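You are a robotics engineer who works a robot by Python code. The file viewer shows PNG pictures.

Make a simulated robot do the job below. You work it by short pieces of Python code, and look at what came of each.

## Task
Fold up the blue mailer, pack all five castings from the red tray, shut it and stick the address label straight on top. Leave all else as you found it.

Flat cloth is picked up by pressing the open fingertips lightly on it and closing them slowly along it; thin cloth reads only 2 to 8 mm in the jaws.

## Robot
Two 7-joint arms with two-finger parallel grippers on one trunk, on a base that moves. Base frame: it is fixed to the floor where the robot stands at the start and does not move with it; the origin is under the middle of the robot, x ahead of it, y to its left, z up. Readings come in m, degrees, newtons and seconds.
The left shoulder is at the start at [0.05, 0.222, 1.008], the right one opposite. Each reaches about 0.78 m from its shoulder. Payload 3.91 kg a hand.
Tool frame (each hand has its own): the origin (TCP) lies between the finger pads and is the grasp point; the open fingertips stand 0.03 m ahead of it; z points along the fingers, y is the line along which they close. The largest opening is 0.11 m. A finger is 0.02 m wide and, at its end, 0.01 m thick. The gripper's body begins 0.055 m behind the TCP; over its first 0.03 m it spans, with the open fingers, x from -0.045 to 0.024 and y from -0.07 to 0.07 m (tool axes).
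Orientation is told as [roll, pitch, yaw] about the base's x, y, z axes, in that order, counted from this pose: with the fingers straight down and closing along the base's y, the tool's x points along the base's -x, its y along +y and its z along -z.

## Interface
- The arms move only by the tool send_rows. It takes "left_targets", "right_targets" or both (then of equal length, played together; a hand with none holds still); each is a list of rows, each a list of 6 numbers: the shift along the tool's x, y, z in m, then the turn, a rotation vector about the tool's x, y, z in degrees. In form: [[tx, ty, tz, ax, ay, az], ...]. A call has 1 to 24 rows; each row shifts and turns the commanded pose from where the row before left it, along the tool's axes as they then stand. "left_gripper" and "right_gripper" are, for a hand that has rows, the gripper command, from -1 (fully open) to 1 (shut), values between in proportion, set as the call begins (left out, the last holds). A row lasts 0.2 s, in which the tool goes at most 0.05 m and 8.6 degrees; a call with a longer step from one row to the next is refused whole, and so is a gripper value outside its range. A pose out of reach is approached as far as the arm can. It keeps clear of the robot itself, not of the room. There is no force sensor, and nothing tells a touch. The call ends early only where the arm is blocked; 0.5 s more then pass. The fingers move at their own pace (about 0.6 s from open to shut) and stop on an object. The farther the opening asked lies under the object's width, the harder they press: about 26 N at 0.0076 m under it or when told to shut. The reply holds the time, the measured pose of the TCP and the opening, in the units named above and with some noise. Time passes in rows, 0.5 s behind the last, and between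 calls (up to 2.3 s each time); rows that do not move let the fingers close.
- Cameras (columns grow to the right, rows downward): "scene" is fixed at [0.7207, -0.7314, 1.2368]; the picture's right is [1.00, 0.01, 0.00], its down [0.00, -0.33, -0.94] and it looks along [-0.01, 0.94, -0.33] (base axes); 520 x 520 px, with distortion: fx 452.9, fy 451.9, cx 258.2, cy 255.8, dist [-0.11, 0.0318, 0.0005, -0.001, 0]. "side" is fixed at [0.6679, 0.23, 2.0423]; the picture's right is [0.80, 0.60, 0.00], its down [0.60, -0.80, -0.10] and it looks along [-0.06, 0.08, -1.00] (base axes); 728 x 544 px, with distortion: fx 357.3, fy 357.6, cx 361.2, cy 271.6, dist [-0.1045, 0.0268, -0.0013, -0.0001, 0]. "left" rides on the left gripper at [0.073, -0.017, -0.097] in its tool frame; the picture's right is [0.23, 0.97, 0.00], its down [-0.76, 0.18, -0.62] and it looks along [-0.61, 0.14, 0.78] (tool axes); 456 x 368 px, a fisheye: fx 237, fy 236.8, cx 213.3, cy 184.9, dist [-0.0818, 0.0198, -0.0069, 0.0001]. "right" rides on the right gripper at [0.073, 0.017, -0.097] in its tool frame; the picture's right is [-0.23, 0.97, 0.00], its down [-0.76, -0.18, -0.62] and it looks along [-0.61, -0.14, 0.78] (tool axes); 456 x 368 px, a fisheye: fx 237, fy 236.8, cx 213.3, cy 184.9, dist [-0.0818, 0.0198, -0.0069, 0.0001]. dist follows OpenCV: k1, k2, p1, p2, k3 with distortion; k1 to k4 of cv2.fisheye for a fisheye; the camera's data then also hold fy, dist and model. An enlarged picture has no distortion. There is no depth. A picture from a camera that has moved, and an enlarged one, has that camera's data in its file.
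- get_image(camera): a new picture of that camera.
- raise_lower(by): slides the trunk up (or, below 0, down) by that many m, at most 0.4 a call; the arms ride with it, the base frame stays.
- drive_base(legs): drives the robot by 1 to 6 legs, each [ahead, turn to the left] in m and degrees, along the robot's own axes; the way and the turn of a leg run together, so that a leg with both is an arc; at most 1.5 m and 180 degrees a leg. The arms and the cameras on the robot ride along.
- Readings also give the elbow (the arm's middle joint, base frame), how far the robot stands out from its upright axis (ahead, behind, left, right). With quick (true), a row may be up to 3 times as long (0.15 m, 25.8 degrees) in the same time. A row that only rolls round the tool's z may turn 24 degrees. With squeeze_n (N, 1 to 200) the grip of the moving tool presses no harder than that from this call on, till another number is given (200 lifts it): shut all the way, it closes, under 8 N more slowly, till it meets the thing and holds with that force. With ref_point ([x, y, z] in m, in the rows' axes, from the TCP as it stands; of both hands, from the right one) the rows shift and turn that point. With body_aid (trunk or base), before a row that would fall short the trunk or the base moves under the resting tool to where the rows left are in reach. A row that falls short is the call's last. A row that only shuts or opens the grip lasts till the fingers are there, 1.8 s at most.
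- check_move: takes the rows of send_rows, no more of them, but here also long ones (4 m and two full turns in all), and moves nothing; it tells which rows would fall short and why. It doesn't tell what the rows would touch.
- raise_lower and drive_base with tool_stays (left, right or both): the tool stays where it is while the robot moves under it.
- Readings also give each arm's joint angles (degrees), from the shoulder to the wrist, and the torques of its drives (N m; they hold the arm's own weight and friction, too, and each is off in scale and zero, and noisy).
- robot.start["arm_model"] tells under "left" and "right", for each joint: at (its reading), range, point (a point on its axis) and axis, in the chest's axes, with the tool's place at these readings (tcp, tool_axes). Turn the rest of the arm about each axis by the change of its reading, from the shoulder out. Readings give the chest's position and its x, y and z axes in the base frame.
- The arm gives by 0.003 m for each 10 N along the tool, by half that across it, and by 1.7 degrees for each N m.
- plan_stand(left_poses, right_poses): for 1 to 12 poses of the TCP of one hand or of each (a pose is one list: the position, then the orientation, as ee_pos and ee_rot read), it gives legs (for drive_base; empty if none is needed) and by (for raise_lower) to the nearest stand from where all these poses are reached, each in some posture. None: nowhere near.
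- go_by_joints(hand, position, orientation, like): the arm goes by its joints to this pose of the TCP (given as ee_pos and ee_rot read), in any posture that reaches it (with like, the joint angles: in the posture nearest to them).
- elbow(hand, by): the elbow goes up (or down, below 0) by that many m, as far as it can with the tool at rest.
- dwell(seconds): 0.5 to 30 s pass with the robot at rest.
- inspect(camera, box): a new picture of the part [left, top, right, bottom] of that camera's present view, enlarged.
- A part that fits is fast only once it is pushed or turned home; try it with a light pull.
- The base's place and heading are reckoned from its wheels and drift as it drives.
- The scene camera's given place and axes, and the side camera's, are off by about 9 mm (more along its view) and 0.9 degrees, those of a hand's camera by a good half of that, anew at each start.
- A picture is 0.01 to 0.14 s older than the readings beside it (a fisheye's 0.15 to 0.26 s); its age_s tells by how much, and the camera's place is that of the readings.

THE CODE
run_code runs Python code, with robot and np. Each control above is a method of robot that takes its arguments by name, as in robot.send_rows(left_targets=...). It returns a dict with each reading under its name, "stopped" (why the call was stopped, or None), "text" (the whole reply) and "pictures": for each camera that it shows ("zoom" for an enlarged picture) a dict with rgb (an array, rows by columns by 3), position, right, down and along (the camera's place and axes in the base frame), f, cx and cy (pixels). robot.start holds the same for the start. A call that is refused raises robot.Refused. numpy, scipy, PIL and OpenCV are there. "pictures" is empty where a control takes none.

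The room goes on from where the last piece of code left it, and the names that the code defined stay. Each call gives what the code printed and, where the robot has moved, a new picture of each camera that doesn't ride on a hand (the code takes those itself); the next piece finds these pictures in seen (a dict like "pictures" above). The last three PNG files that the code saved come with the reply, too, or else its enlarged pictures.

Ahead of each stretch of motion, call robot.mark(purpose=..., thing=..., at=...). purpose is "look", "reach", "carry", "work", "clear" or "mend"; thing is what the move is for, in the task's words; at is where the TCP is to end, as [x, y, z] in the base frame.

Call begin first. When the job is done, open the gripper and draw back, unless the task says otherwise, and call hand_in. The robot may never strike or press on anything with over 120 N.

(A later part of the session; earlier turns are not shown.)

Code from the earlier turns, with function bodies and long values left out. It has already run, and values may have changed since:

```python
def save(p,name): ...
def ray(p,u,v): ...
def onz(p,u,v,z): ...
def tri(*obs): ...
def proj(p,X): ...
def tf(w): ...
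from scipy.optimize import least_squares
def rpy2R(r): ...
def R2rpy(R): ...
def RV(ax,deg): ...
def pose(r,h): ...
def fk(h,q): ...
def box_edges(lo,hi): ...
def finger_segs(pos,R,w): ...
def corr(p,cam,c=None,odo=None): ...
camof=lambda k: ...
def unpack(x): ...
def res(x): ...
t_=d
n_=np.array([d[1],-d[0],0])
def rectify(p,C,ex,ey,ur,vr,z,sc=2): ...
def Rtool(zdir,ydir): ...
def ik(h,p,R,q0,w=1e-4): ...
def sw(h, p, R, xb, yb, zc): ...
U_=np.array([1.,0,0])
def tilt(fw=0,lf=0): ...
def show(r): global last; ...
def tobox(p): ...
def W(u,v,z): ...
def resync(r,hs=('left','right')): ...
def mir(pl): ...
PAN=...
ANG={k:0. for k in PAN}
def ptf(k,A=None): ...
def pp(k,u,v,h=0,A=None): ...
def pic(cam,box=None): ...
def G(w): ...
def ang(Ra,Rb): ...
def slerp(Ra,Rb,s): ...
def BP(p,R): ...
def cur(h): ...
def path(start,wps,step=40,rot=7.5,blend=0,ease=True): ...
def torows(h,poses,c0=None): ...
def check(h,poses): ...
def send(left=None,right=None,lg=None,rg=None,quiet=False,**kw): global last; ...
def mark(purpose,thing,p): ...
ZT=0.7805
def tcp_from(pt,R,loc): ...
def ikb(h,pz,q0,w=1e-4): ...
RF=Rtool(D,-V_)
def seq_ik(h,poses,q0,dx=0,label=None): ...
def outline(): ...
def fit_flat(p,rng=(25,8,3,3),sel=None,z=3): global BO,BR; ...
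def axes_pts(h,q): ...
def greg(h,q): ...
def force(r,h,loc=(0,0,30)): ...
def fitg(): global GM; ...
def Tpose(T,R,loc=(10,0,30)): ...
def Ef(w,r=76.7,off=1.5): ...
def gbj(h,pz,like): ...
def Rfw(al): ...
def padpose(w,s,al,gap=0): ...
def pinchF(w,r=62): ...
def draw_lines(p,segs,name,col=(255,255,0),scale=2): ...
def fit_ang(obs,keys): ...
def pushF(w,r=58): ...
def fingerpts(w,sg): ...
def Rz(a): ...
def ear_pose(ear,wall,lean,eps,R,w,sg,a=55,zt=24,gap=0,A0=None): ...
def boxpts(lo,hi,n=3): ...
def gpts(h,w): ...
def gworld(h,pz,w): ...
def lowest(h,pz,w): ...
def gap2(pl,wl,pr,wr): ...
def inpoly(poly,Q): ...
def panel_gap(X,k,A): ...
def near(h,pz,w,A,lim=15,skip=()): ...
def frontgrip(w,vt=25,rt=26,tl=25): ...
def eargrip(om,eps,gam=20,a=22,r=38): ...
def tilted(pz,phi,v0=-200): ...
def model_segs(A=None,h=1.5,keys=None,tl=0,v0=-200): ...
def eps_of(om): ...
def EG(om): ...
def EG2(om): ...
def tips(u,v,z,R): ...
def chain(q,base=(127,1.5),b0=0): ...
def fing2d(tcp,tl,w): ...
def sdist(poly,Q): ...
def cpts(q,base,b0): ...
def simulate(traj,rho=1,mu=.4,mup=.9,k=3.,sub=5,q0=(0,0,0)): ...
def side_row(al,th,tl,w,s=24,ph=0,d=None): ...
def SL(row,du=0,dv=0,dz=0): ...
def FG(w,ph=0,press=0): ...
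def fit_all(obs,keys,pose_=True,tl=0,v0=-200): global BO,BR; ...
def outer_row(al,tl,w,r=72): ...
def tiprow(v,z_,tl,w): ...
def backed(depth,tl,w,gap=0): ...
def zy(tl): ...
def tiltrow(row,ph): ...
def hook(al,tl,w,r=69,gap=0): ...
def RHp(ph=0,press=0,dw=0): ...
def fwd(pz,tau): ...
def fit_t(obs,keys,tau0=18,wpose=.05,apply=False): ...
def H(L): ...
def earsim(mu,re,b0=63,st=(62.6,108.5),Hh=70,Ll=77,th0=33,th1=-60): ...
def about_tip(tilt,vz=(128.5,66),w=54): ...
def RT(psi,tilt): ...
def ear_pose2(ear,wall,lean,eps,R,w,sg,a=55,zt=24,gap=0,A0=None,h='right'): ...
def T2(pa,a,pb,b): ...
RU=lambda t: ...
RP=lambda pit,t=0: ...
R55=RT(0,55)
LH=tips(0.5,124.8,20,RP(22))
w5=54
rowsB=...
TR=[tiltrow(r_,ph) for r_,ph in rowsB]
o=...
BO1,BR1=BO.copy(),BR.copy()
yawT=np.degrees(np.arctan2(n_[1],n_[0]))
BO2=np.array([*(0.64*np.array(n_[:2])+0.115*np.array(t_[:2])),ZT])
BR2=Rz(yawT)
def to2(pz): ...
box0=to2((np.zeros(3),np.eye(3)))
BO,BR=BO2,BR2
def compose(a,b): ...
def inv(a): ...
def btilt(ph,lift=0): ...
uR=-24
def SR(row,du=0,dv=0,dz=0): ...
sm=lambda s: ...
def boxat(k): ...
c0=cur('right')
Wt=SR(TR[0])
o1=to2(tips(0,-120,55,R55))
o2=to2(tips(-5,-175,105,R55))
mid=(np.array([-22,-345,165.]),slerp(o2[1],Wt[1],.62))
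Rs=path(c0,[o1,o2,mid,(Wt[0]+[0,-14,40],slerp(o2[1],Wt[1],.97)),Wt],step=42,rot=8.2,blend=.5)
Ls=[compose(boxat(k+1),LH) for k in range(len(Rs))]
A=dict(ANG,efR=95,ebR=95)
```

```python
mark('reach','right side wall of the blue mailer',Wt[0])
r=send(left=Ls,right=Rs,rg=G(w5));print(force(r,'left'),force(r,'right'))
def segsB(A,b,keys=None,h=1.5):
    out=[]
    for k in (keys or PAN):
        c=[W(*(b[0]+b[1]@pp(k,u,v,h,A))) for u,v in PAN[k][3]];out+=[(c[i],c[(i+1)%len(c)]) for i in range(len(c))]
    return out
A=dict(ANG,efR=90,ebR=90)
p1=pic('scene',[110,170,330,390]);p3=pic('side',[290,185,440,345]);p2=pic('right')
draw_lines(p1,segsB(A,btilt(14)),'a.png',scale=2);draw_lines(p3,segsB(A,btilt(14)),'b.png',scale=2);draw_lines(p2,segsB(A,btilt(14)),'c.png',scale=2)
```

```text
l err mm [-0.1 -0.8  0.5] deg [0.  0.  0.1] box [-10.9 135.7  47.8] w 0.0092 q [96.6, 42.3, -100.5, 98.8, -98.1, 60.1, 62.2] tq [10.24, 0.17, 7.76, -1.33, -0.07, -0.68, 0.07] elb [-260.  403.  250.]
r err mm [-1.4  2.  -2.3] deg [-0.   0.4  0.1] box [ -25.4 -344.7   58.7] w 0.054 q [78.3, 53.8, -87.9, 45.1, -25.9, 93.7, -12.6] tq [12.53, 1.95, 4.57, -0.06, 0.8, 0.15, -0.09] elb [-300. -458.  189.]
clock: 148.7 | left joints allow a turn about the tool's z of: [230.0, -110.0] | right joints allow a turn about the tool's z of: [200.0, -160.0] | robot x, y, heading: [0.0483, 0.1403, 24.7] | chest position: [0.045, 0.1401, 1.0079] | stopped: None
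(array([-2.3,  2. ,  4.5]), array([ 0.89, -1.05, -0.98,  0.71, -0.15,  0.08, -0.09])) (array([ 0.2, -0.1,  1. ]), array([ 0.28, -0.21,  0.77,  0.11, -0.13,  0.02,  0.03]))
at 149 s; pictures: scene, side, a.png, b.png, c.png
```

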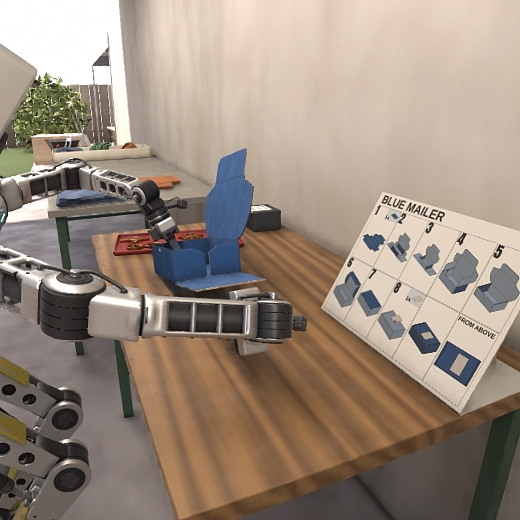

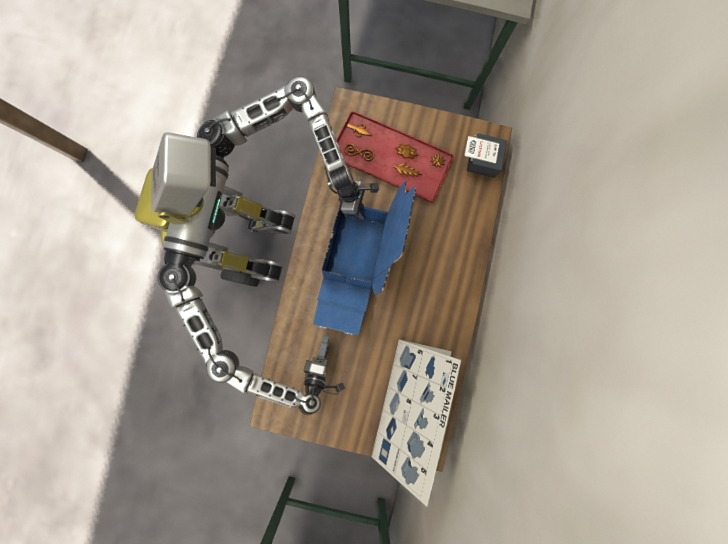

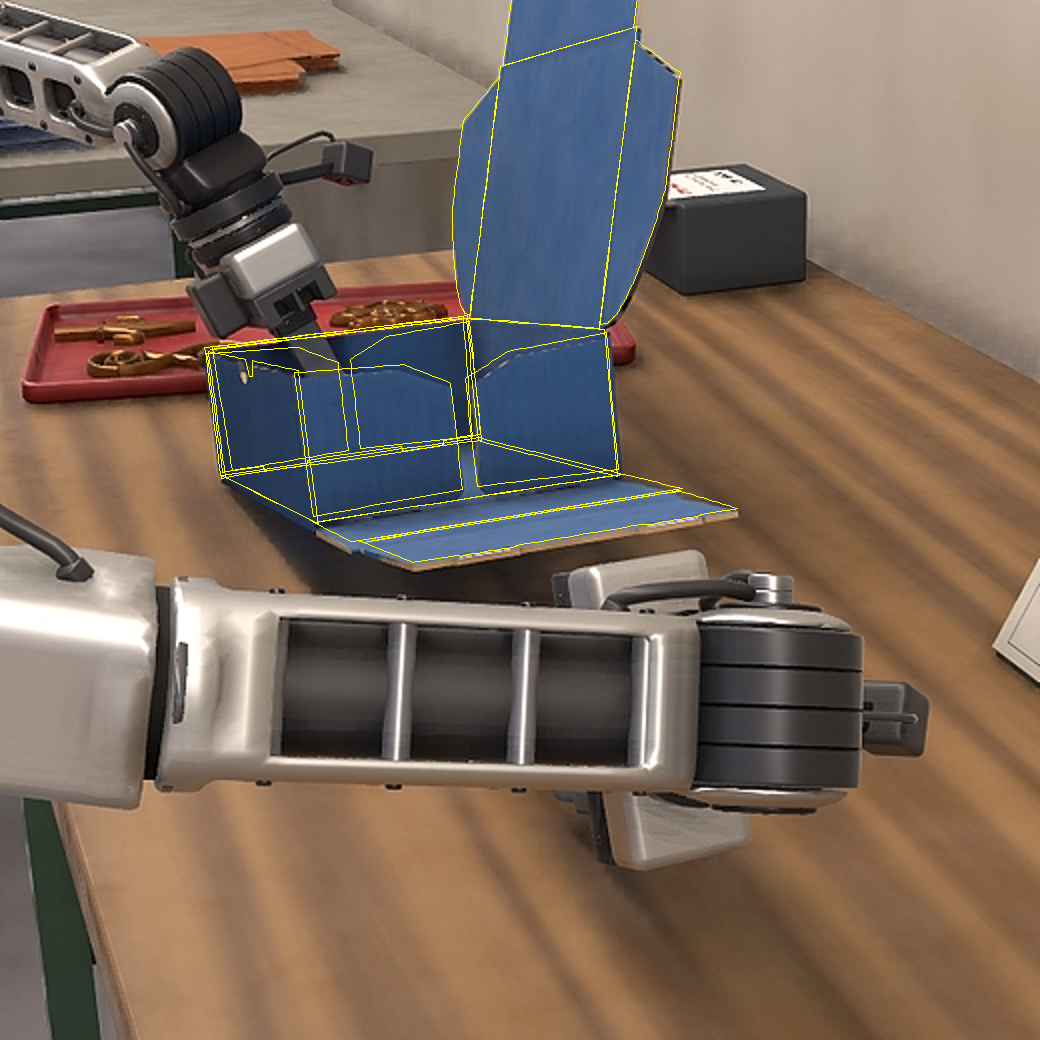

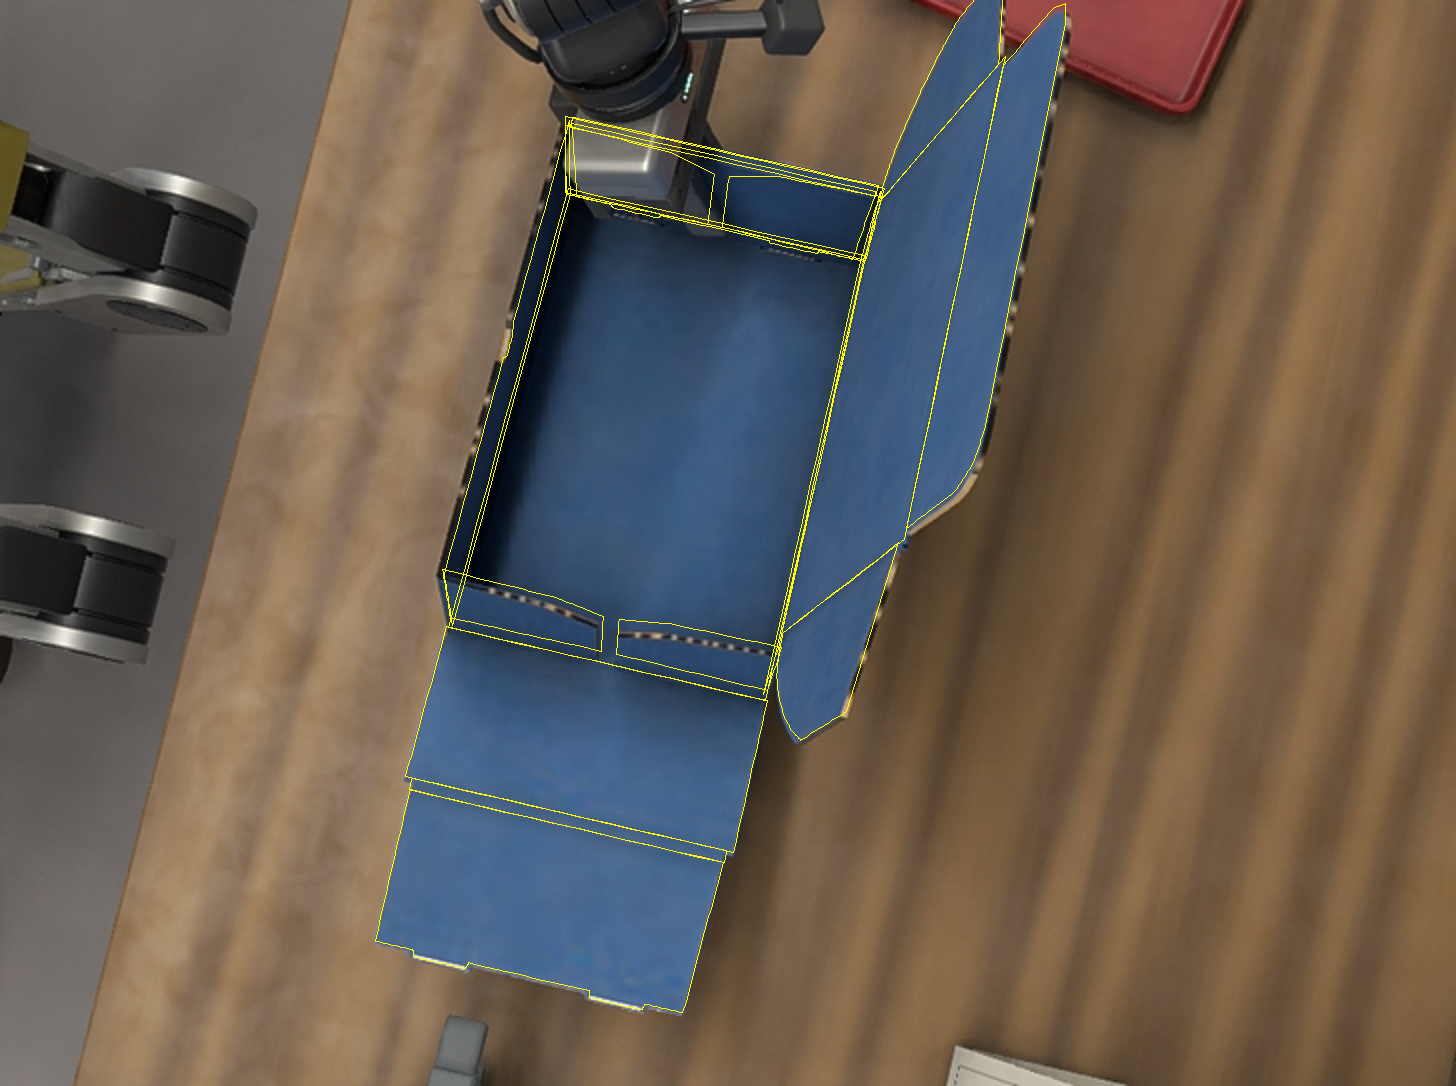

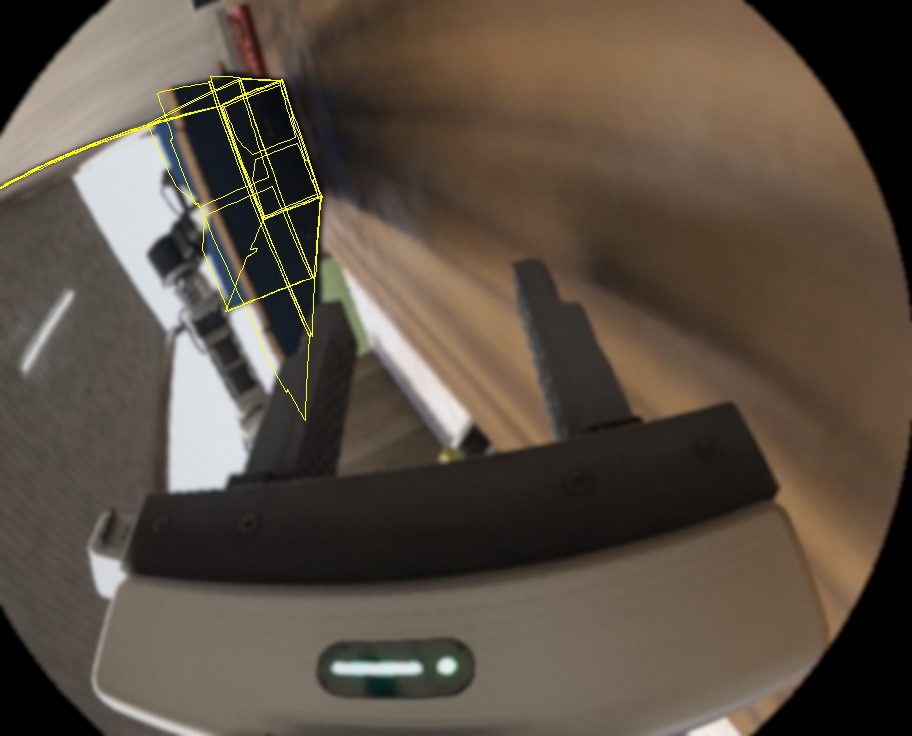

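```python
TR2=[list(t) for t in TR]
TR2[1][1]-=3
idx=range(1,13)
Rs=[SR(TR2[i]) for i in idx];Ls=[compose(btilt(TR2[i][4]),LH) for i in idx]
Ls[-1]=(Ls[-1][0]-[0,0,1],Ls[-1][1])
mark('work','right side wall of the blue mailer',Rs[-1][0])
r=send(left=Ls,right=Rs);print(force(r,'left'),force(r,'right'))
A=dict(ANG,efR=90,ebR=90,outR=75,topR=40,inR=33)
p1=pic('scene',[130,220,270,360]);p3=pic('side',[300,200,420,320]);p2=pic('right')
draw_lines(p1,model_segs(A),'a.png',scale=2);draw_lines(p3,model_segs(A),'b.png',scale=2);draw_lines(p2,model_segs(A),'c.png',scale=2)
```

```text
l err mm [0.6 3.5 0.7] deg [-1.3 -0.  -0.1] box [-10.1 128.6  47.5] w 0.0092 q [99.8, 34.5, -104.1, 96.8, -102.4, 69.2, 65.8] tq [10.81, -2.08, 7.7, -0.15, 0.11, -0.8, -0.11] elb [-235.  368.  269.]
r err mm [ 0.6 -2.2 -0.5] deg [-0.2 -0.1 -0.2] box [ -23.4 -157.8  104.3] w 0.0527 q [93.2, 49.0, -96.0, 80.6, -40.4, 63.7, 19.0] tq [13.4, -3.37, 7.15, 1.7, 1.4, -0.6, -0.04] elb [-280. -436.  243.]
clock: 151.6 | left joints allow a turn about the tool's z of: [240.0, -110.0] | right joints allow a turn about the tool's z of: [180.0, -200.0] | robot x, y, heading: [0.0482, 0.1403, 24.7] | chest position: [0.0441, 0.1402, 1.0098] | stopped: None
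(array([-0.6,  3.9,  4.1]), array([ 0.4 ,  0.36, -0.55,  0.1 ,  0.04, -0.07,  0.11])) (array([-0. , -7.4,  1.2]), array([-0.38, -0.25,  1.05, -0.09, -0.09,  0.05, -0.01]))
at 152 s; pictures: scene, side, a.png, b.png, c.png
```

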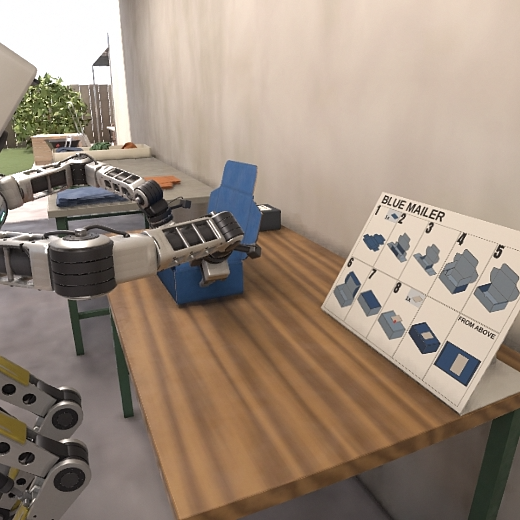

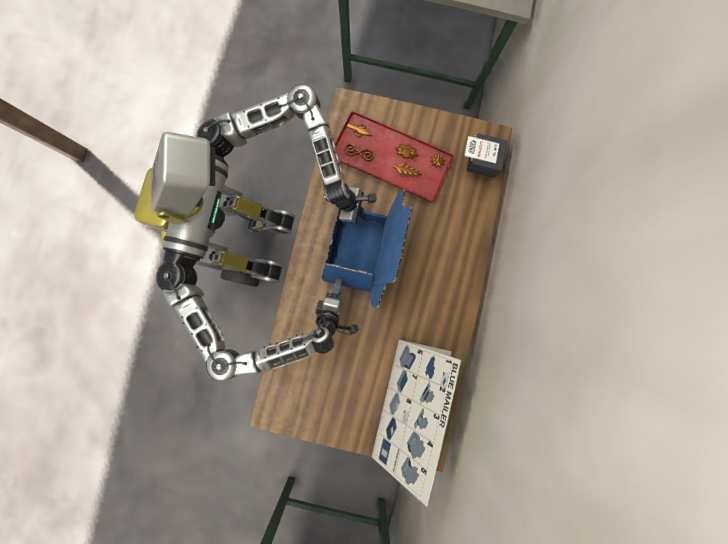

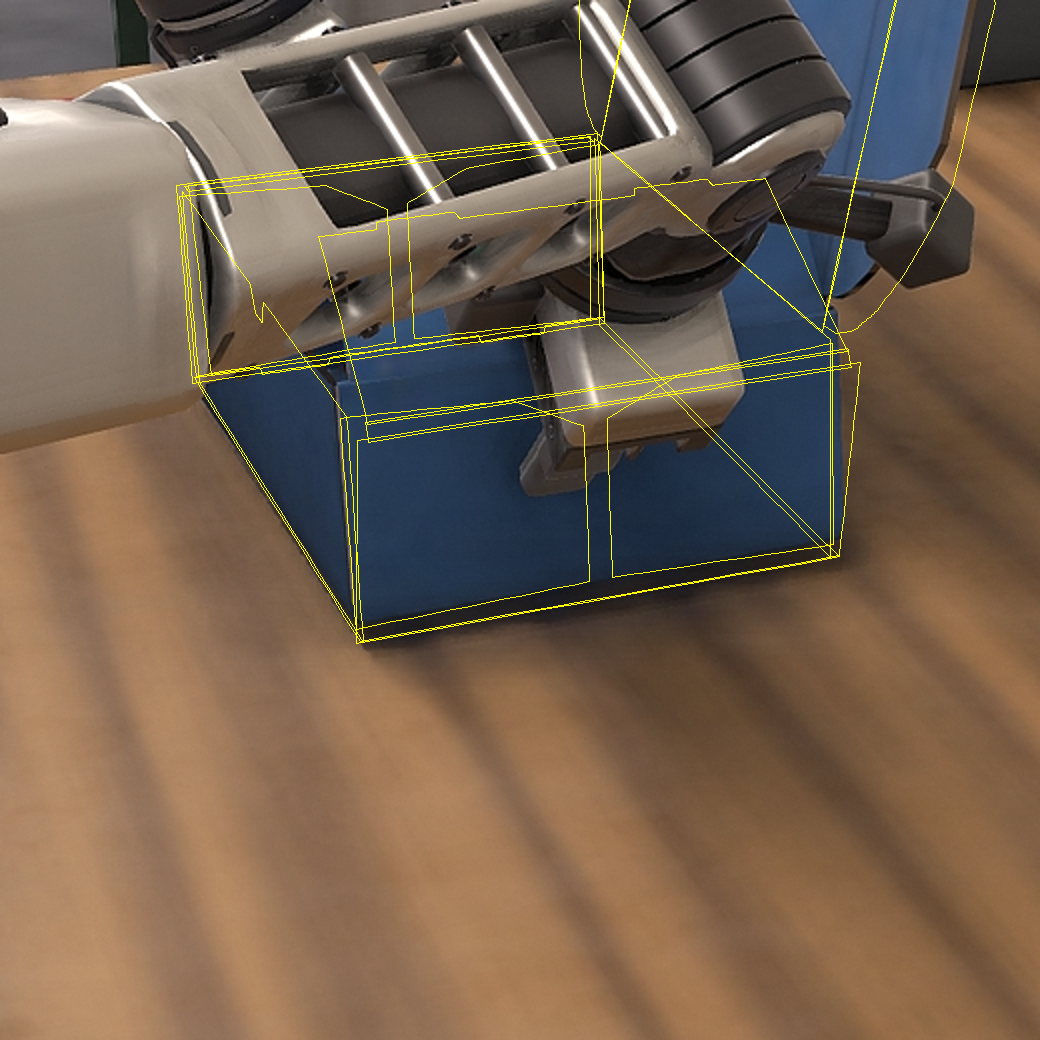

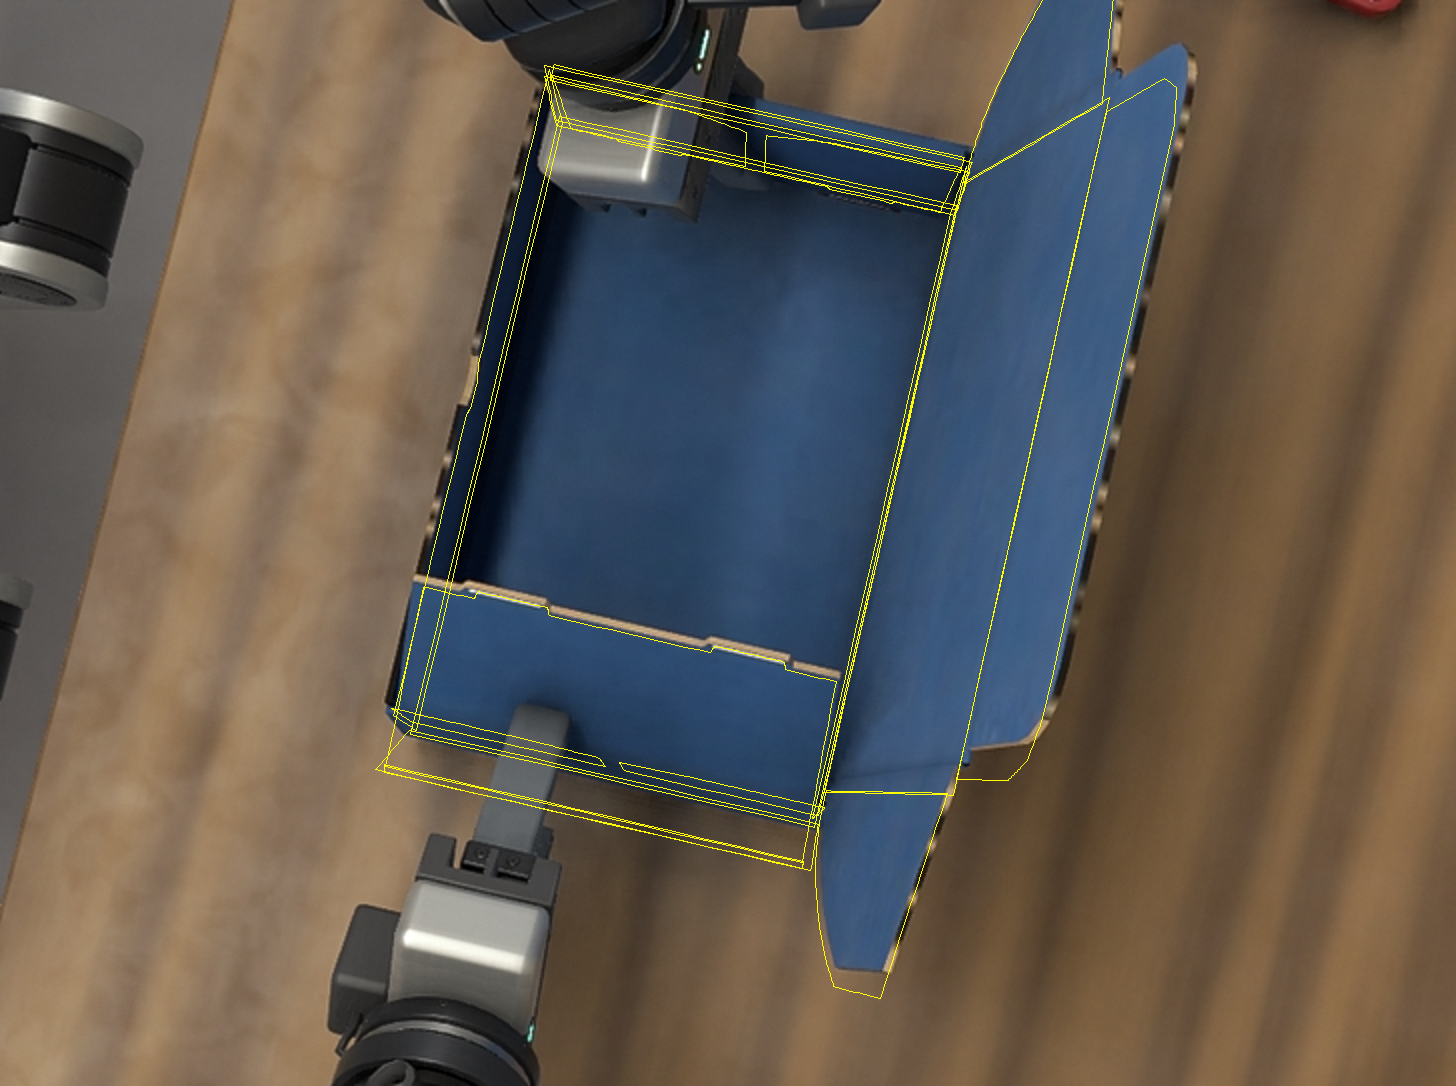

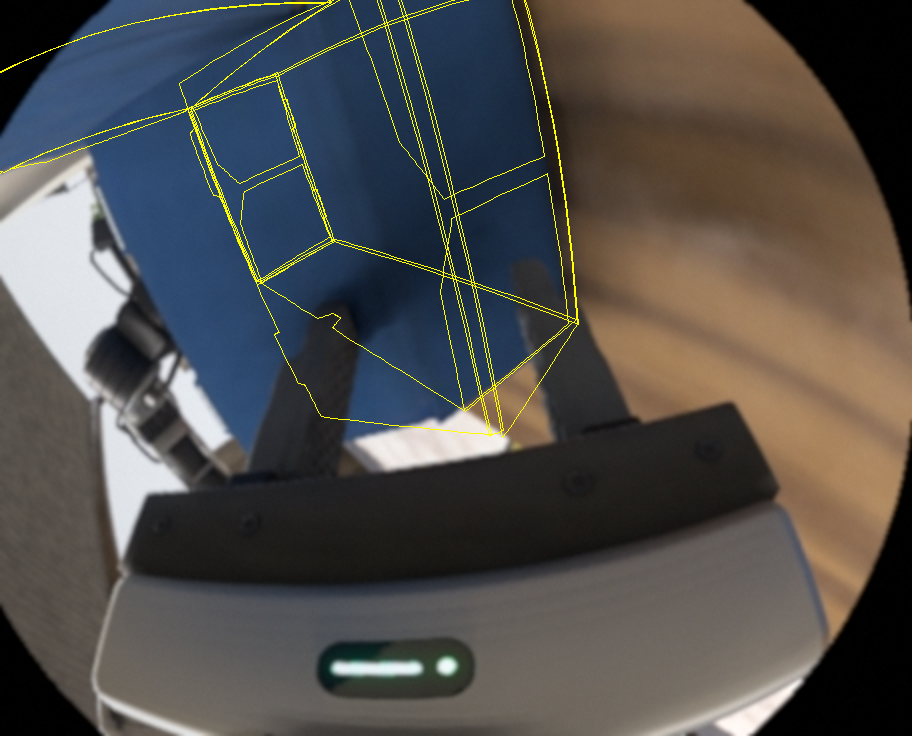

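```python
def fit_r(obs,keys,ph0=2,wpose=.05,wph=.01):
    def bp(x): return compose((np.array([x[0],x[1],0.]),Rz(x[2])),btilt(x[3]))
    def f(x):
        A=dict(ANG);A.update(zip(keys,x[4:]));b=bp(x);res=[]
        for p,k,u,v,h,a,c in obs:
            X=W(*(b[0]+b[1]@pp(k,u,v,h,A)))
            res+=list((proj(p,X)[0]-[a,c])/p['f']*np.linalg.norm(X-p['position'])*1000)
        return np.r_[res,x[:3]*wpose,(x[3]-ph0)*wph,(x[4:]-[ANG[k] for k in keys])*.02]
    s=least_squares(f,np.r_[0,0,0,ph0,[ANG[k] for k in keys]]);x=s.x
    ANG.update(zip(keys,map(float,x[4:])))
    print('shift,yaw,tilt',np.round(x[:4],1),{k:round(ANG[k],1) for k in keys},'res mm',np.round(s.fun[:2*len(obs)],1));return x[:4],bp(x)
ANG.update(efR=90,ebR=90,outR=88,topR=25,inR=20)
obs=H([(p1,'outR',-82.3,-127,-1.5,357,622),(p1,'outR',82.3,-127,-1.5,843,541),(p1,'outR',-82.3,-206.3,-1.5,340,383),(p1,'outR',82.3,-206.3,-1.5,835,311),
(p3,'inR',-75.5,-288,0,414,578),(p3,'inR',75.5,-288,0,839,675),(p3,'outR',-82.3,-206.3,-1.5,386,712),(p3,'outL',82.3,206.3,-1.5,973,146),(p3,'lid',317.5,117,0,1118,72),(p3,'lid',317.5,-117,0,968,762),(p3,'front',-158,10,0,476,356),(p3,'front',-158,-10,0,464,404),(p3,'flR',287.5,-185.5,0,889,971)])
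x,b=fit_r(obs,['outR','topR','inR','lid'])
for k,u,v in [('outR',0,-206.3),('topR',0,-212.3),('inR',0,-288)]: print(k,np.round(b[0]+b[1]@pp(k,u,v,0),1))
print([np.round(f_[[0,3]],1) for f_ in fing2d(np.array([157.8,104.3]),51,52.7)])
p4=pic('scene',[165,255,195,285]);p5=pic('side',[325,262,350,287])
draw_lines(p4,[],'a.png',scale=1);draw_lines(p5,[],'b.png',scale=1);draw_lines(pic('left'),[],'c.png',scale=2)
```

```text
shift,yaw,tilt [0.1 0.8 0.2 1.9] {'outR': 90.1, 'topR': 15.8, 'inR': 14.4, 'lid': -13.1} res mm [ 0.2 -0.  -0.4 -1.8 -0.   0.3  0.3 -0.4 -0.3  0.1  0.2 -0.2  0.2  0.   0.5 -0.7 -0.5 -0.2 -0.9  1.5 -0.3 -1.3 -0.4 -0.   1.   1.3]
outR [   0.5 -123.2   89.1]
topR [   0.5 -121.4   94.8]
inR [  0.4 -81.  158.9]
[array([[117.9, 105.9],
       [114.3, 115.9]]), array([[151.1,  64.9],
       [160.1,  59.4]])]
at 152 s; pictures: a.png, b.png, c.png
```

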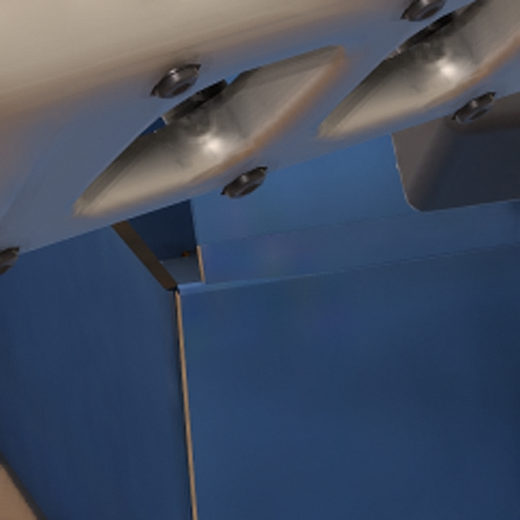

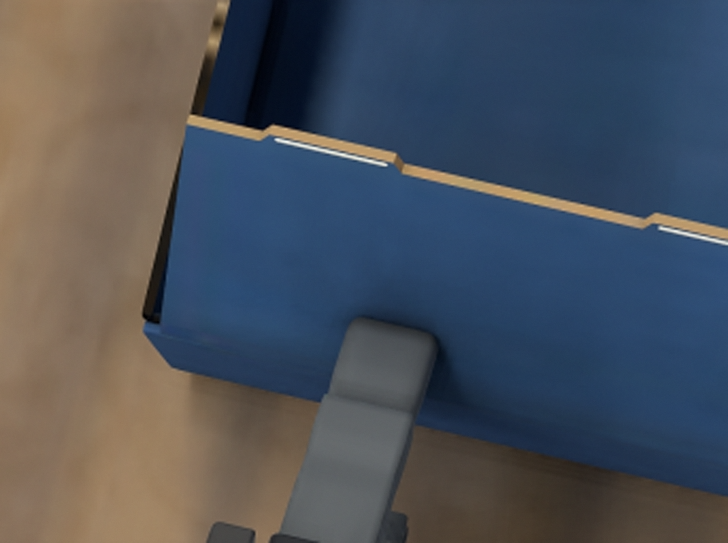

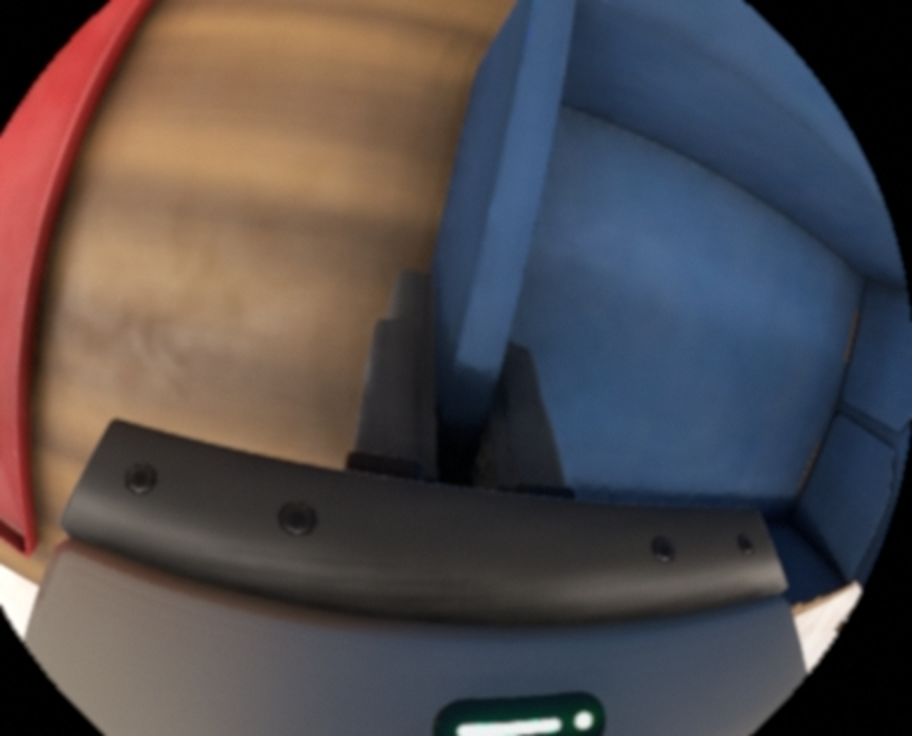

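```python
rows=TR[13:]+[about_tip(16,(130.3,63)),about_tip(8,(130.3,58)),about_tip(1.5,(130.3,50)),about_tip(0,(130.5,38)),about_tip(0,(131,26)),about_tip(0,(139,25.5))]
Rs=[SR(t) for t in rows]
print([near('right',p_,54,ANG,lim=14,skip=('outR','topR','inR','efR','ebR')) for p_ in Rs[-4:]],[gap2(cur('left'),9,p_,54) for p_ in Rs[-5:]])
mark('work','right inner wall of the blue mailer',Rs[-1][0])
r=send(right=Rs);print(force(r,'left'),force(r,'right'))
p1=pic('scene',[130,220,270,360]);p3=pic('side',[300,200,420,320]);p2=pic('left')
draw_lines(p1,[],'a.png',scale=2);draw_lines(p3,[],'b.png',scale=2);draw_lines(p2,[],'c.png',scale=2)
```

```text
[{}, {}, {}, {}] [137, 127, 125, 125, 133]
l err mm [-0.1  0.5  2.3] deg [ 0. -0.  0.] box [-10.8 125.6  49.1] w 0.0092 q [101.7, 33.2, -105.8, 96.5, -101.5, 69.6, 66.4] tq [10.42, 0.41, 6.6, -1.52, -0.19, -0.41, 0.18] elb [-238.  364.  272.]
r err mm [-0.1  2.5 -1.3] deg [ 0.1 -0.1  0.5] box [ -24.1 -109.5   54.2] w 0.0542 q [109.8, 20.2, -118.2, 78.0, -66.5, 74.5, 49.8] tq [13.5, 0.84, 4.48, -2.67, -0.36, 0.32, -0.05] elb [-219. -313.  313.]
clock: 153.9 | right joints allow a turn about the tool's z of: [130.0, -220.0] | robot x, y, heading: [0.0482, 0.1403, 24.7] | chest position: [0.0441, 0.1389, 1.0068] | stopped: None
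(array([-2.2,  1. ,  5.7]), array([ 0.35, -0.69, -0.56,  0.29, -0.07,  0.04, -0.18])) (array([-0. ,  2.2,  2.6]), array([-0.38,  0.46,  0.57, -0.08,  0.  ,  0.  ,  0.05]))
at 154 s; pictures: scene, side, a.png, b.png, c.png
```

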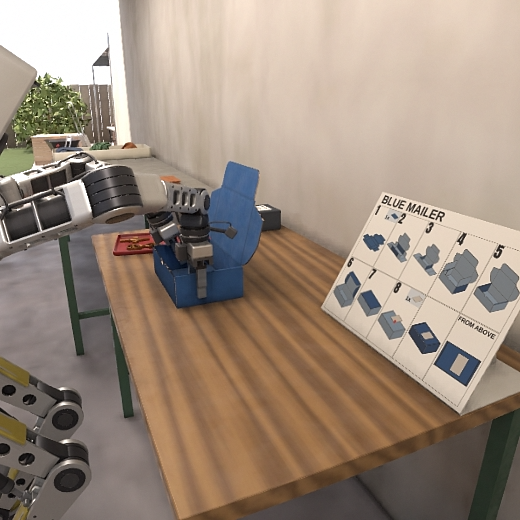

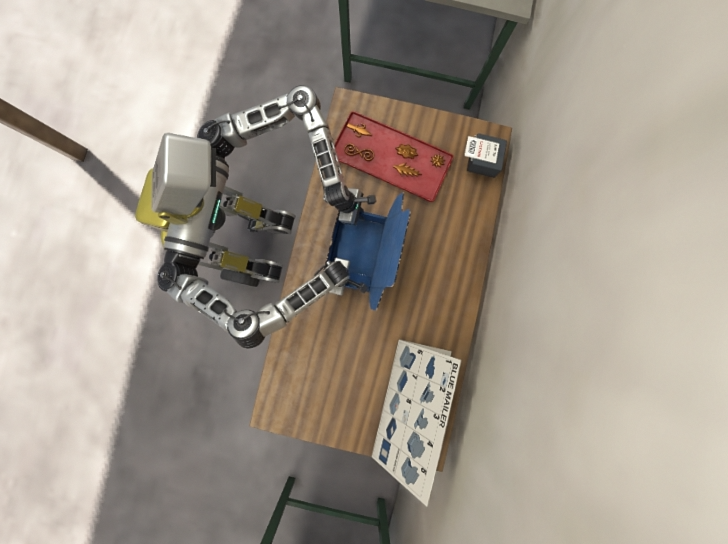

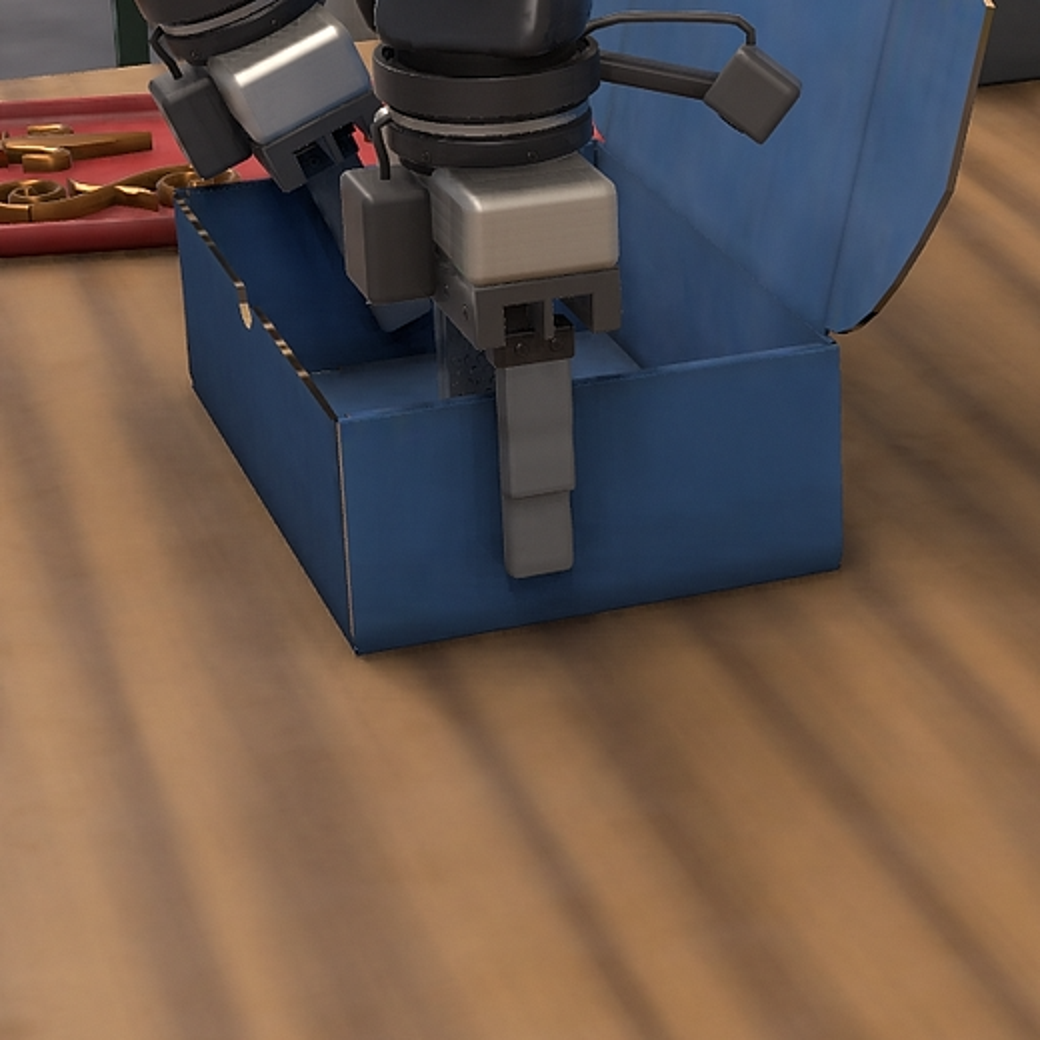

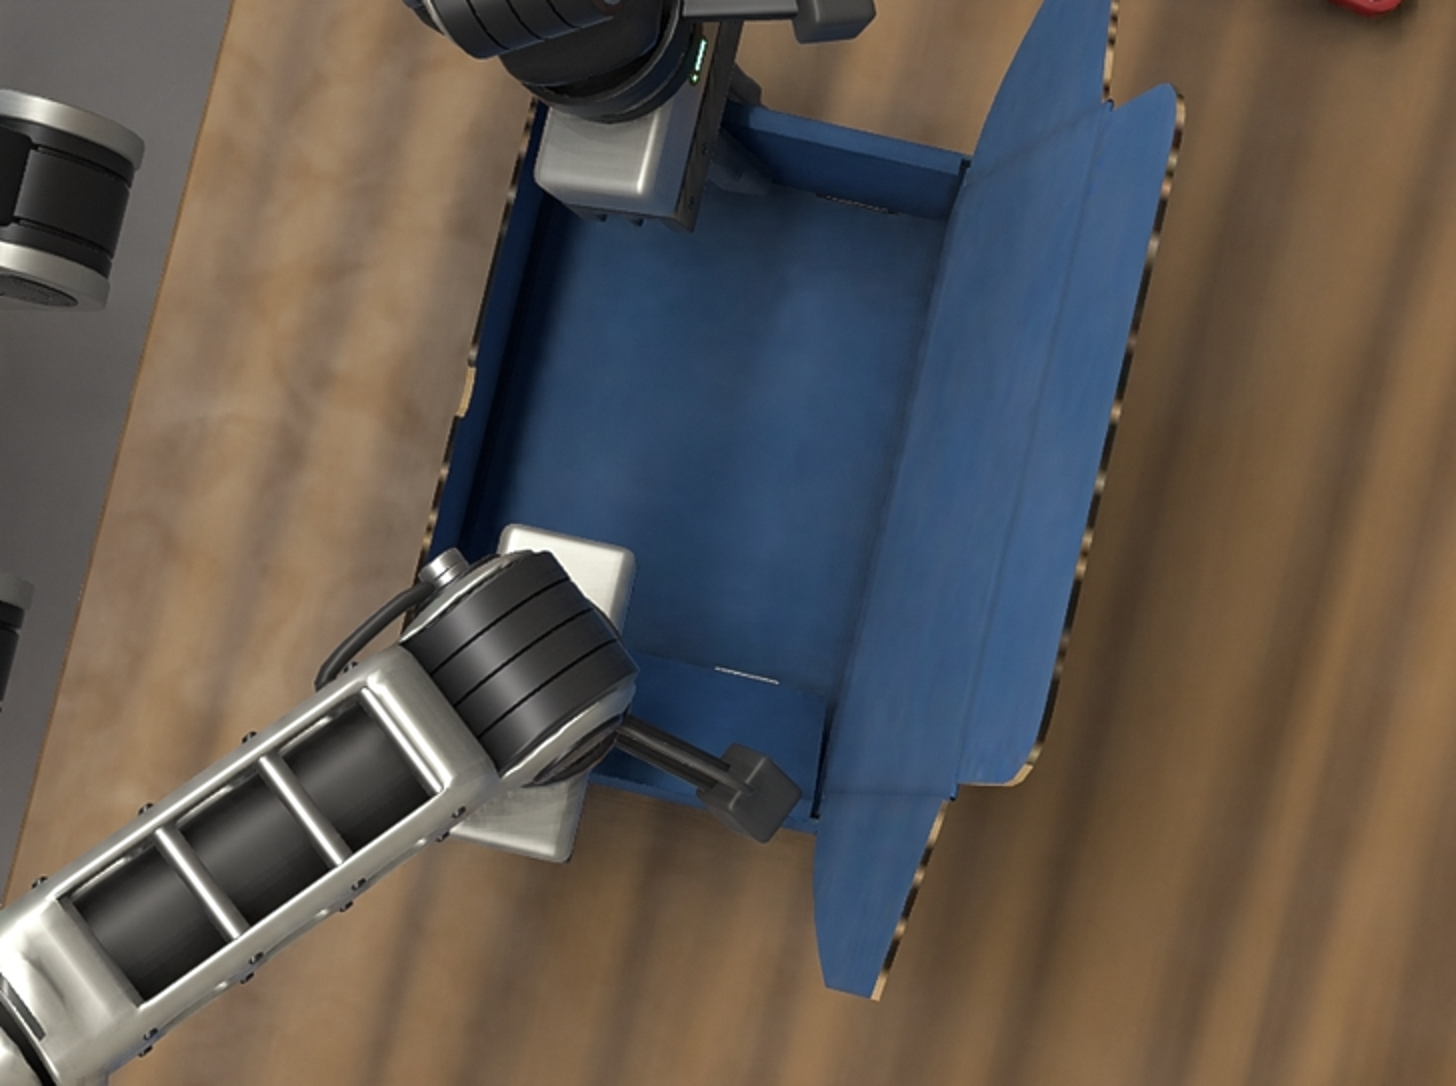

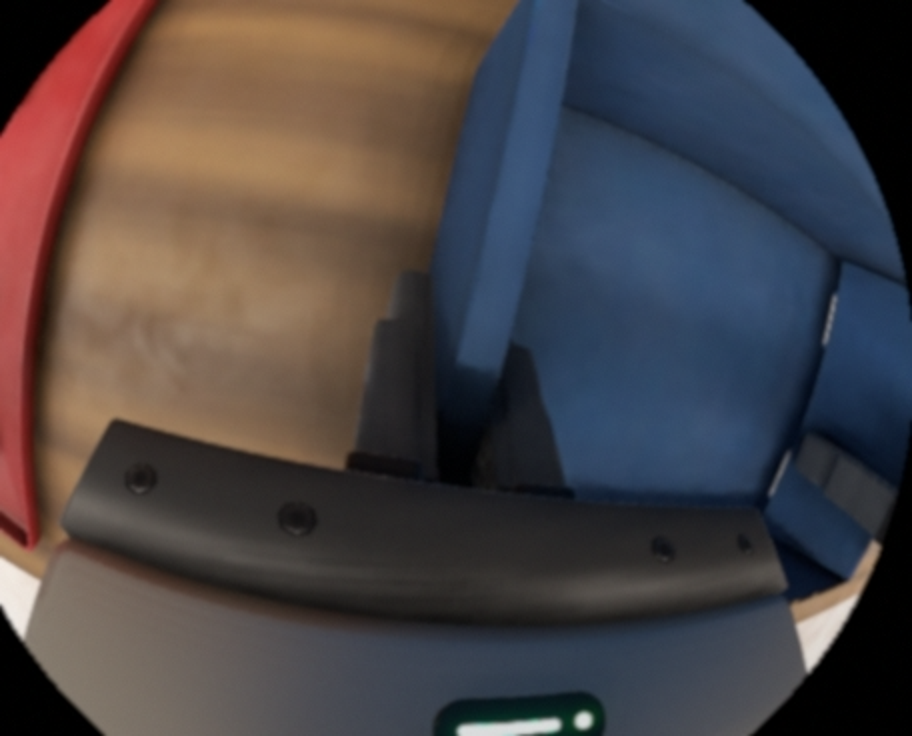

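```python
obs=H([(p1,'outR',-82.3,-127,-1.5,357,653),(p1,'outR',82.3,-127,-1.5,841,568),(p1,'outR',-82.3,-206.3,-1.5,340,421),(p1,'outR',82.3,-206.3,-1.5,838,345),
(p3,'outR',82.3,-206.3,-1.5,816,833),(p3,'outL',82.3,206.3,-1.5,971,156),(p3,'lid',317.5,117,0,1109,103),(p3,'lid',317.5,-117,0,956,797),(p3,'front',-158,10,0,471,366),(p3,'front',-158,-10,0,460,416),(p3,'flR',287.5,-185.5,0,878,998)])
x,b=fit_r(obs,['outR','lid'],0)
vR=-124.2+x[1]
Rs=[tips(uR,-117,26,RF),tips(uR,-122,26.5,RF),tips(uR,vR,27,RF),tips(uR,vR,27.5,RF),tips(uR,vR,27.5,RF)]
mark('work','right inner wall of the blue mailer',Rs[-1][0])
r=send(right=Rs,rg=1,squeeze_n=7);print(force(r,'left'),force(r,'right'))
p3=pic('side',[335,262,385,300]);p2=pic('left',[330,110,456,290])
draw_lines(p3,[],'b.png',scale=1);draw_lines(p2,[],'c.png',scale=2)
```

```text
shift,yaw,tilt [-1.  -0.4 -0.  -0.2] {'outR': 88.1, 'lid': -13.3} res mm [-0.6 -0.4 -0.4 -1.1  0.7  0.1  0.8  0.1  0.1 -0.5 -0.2 -0.2  0.1 -0.4 -1.   0.8  0.1 -0.8 -0.5 -0.1  0.6  1.3]
l err mm [ 0.1 -1.   1.8] deg [-0.3 -0.  -0.1] box [-10.6 124.1  48.6] w 0.0092 q [101.6, 33.1, -105.7, 96.5, -101.4, 69.5, 66.5] tq [10.12, 2.13, 6.18, -2.63, -0.13, 0.11, -0.06] elb [-236.  364.  272.]
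r err mm [-1.1  1.5  0. ] deg [0.2 0.3 0.4] box [ -25.1 -123.1   57.5] w 0.037 q [110.2, 22.2, -118.2, 78.6, -66.6, 75.0, 48.4] tq [14.68, 0.99, 4.16, -2.76, -0.59, 0.52, 0.0] elb [-219. -324.  316.]
clock: 155.4 | right joints allow a turn about the tool's z of: [130.0, -220.0] | robot x, y, heading: [0.0483, 0.1403, 24.7] | chest position: [0.0442, 0.139, 1.0069] | stopped: None
(array([-1.4, -1.5,  5.8]), array([ 0.48, -1.35, -0.87,  1.07, -0.2 ,  0.11,  0.06])) (array([-0.1,  3.6,  0.7]), array([-0.72,  0.76,  0.99, -0.4 ,  0.02,  0.01, -0.  ]))
at 156 s; pictures: scene, side, b.png, c.png
```

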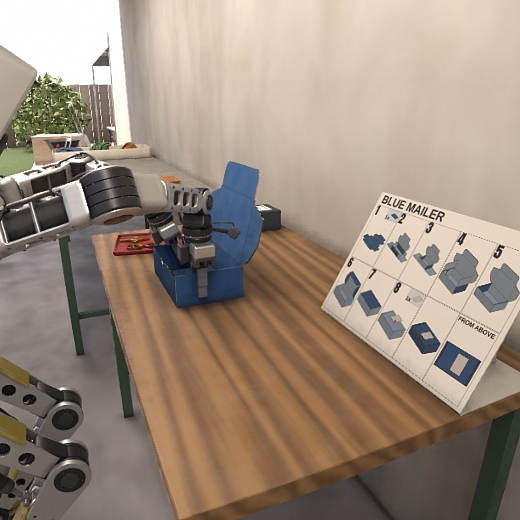

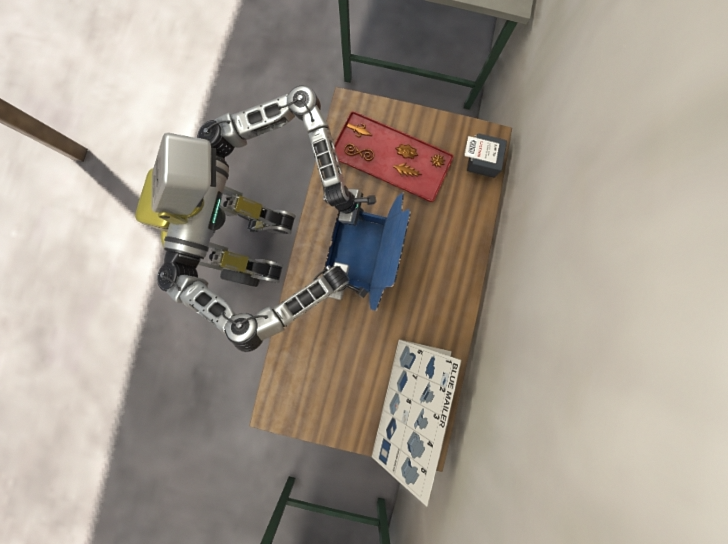

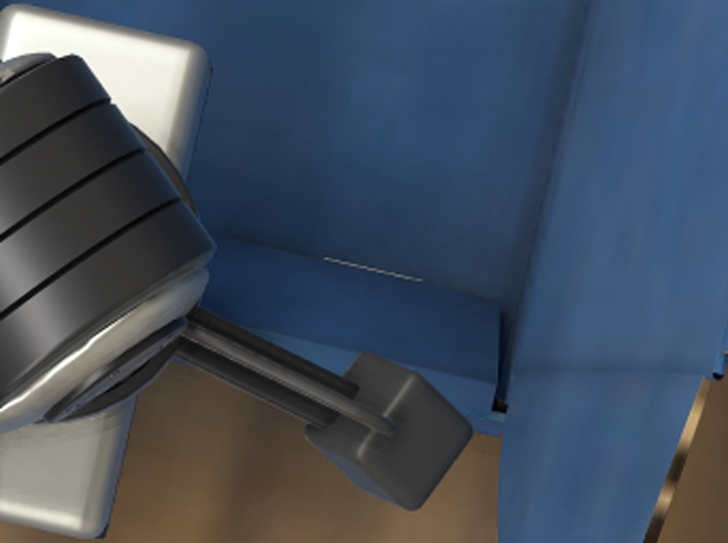

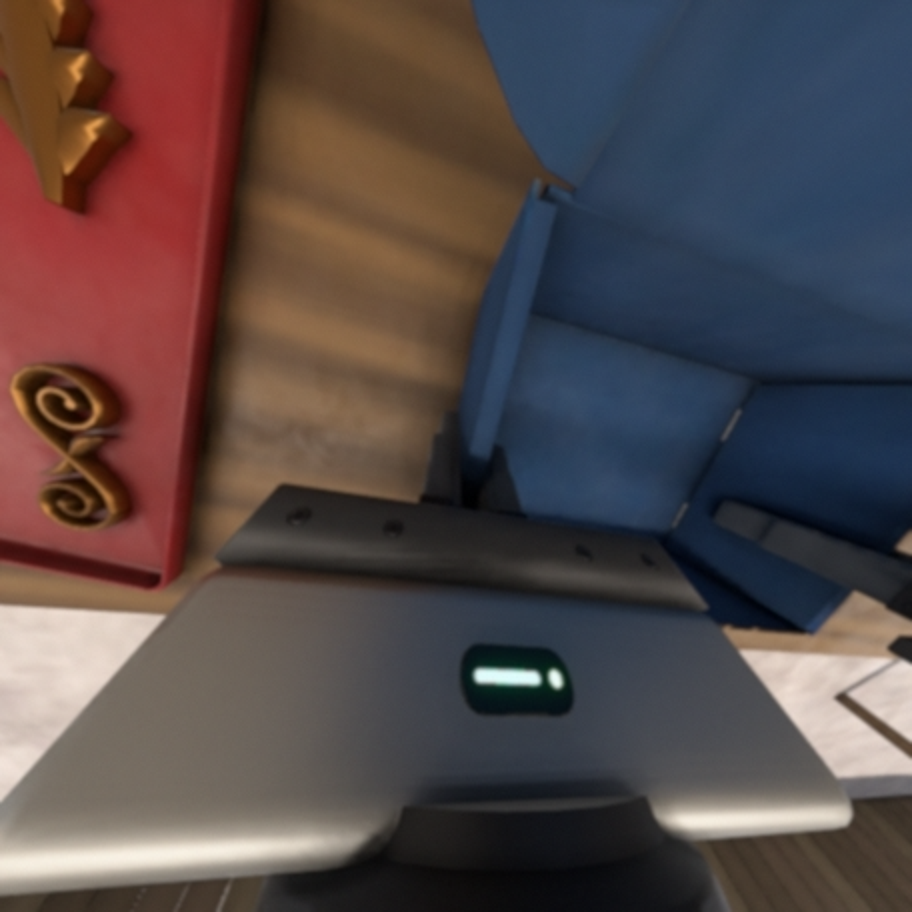

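```python
r=send(right=[tips(uR,vR,28,RF),tips(uR,vR,28,RF)],rg=1,squeeze_n=200);print(force(r,'left'),force(r,'right'))
p3=pic('side',[335,262,385,300]);p2=pic('left',[360,130,440,230]);p1=pic('scene',[165,262,195,292])
draw_lines(p1,[],'a.png',scale=1);draw_lines(p3,[],'b.png',scale=1);draw_lines(p2,[],'c.png',scale=2)
```

```text
l err mm [-1.  -2.1  1.2] deg [-0.4 -0.  -0.1] box [-11.7 122.9  48. ] w 0.0092 q [101.6, 33.1, -105.7, 96.5, -101.4, 69.4, 66.6] tq [10.64, 2.54, 4.92, -3.5, -0.52, 1.0, 0.04] elb [-236.  364.  272.]
r err mm [0.5 0.5 1.8] deg [1.  0.  0.1] box [ -23.5 -124.1   59.8] w 0.0207 q [110.3, 22.7, -117.8, 78.9, -66.4, 74.7, 48.5] tq [12.72, 0.6, 3.01, -2.56, -0.95, 0.73, -0.03] elb [-220. -326.  317.]
clock: 157.5 | right joints allow a turn about the tool's z of: [130.0, -220.0] | robot x, y, heading: [0.0483, 0.1403, 24.7] | chest position: [0.0442, 0.1387, 1.0069] | stopped: None
(array([-1.1, -5.4,  5.2]), array([ 0.17, -0.06, -0.42,  1.14, -0.12,  0.  , -0.04])) (array([-0.6,  4.9,  4.9]), array([-0.63,  1.5 ,  0.67, -0.43,  0.12, -0.05,  0.03]))
at 158 s; pictures: scene, side, a.png, b.png, c.png
```

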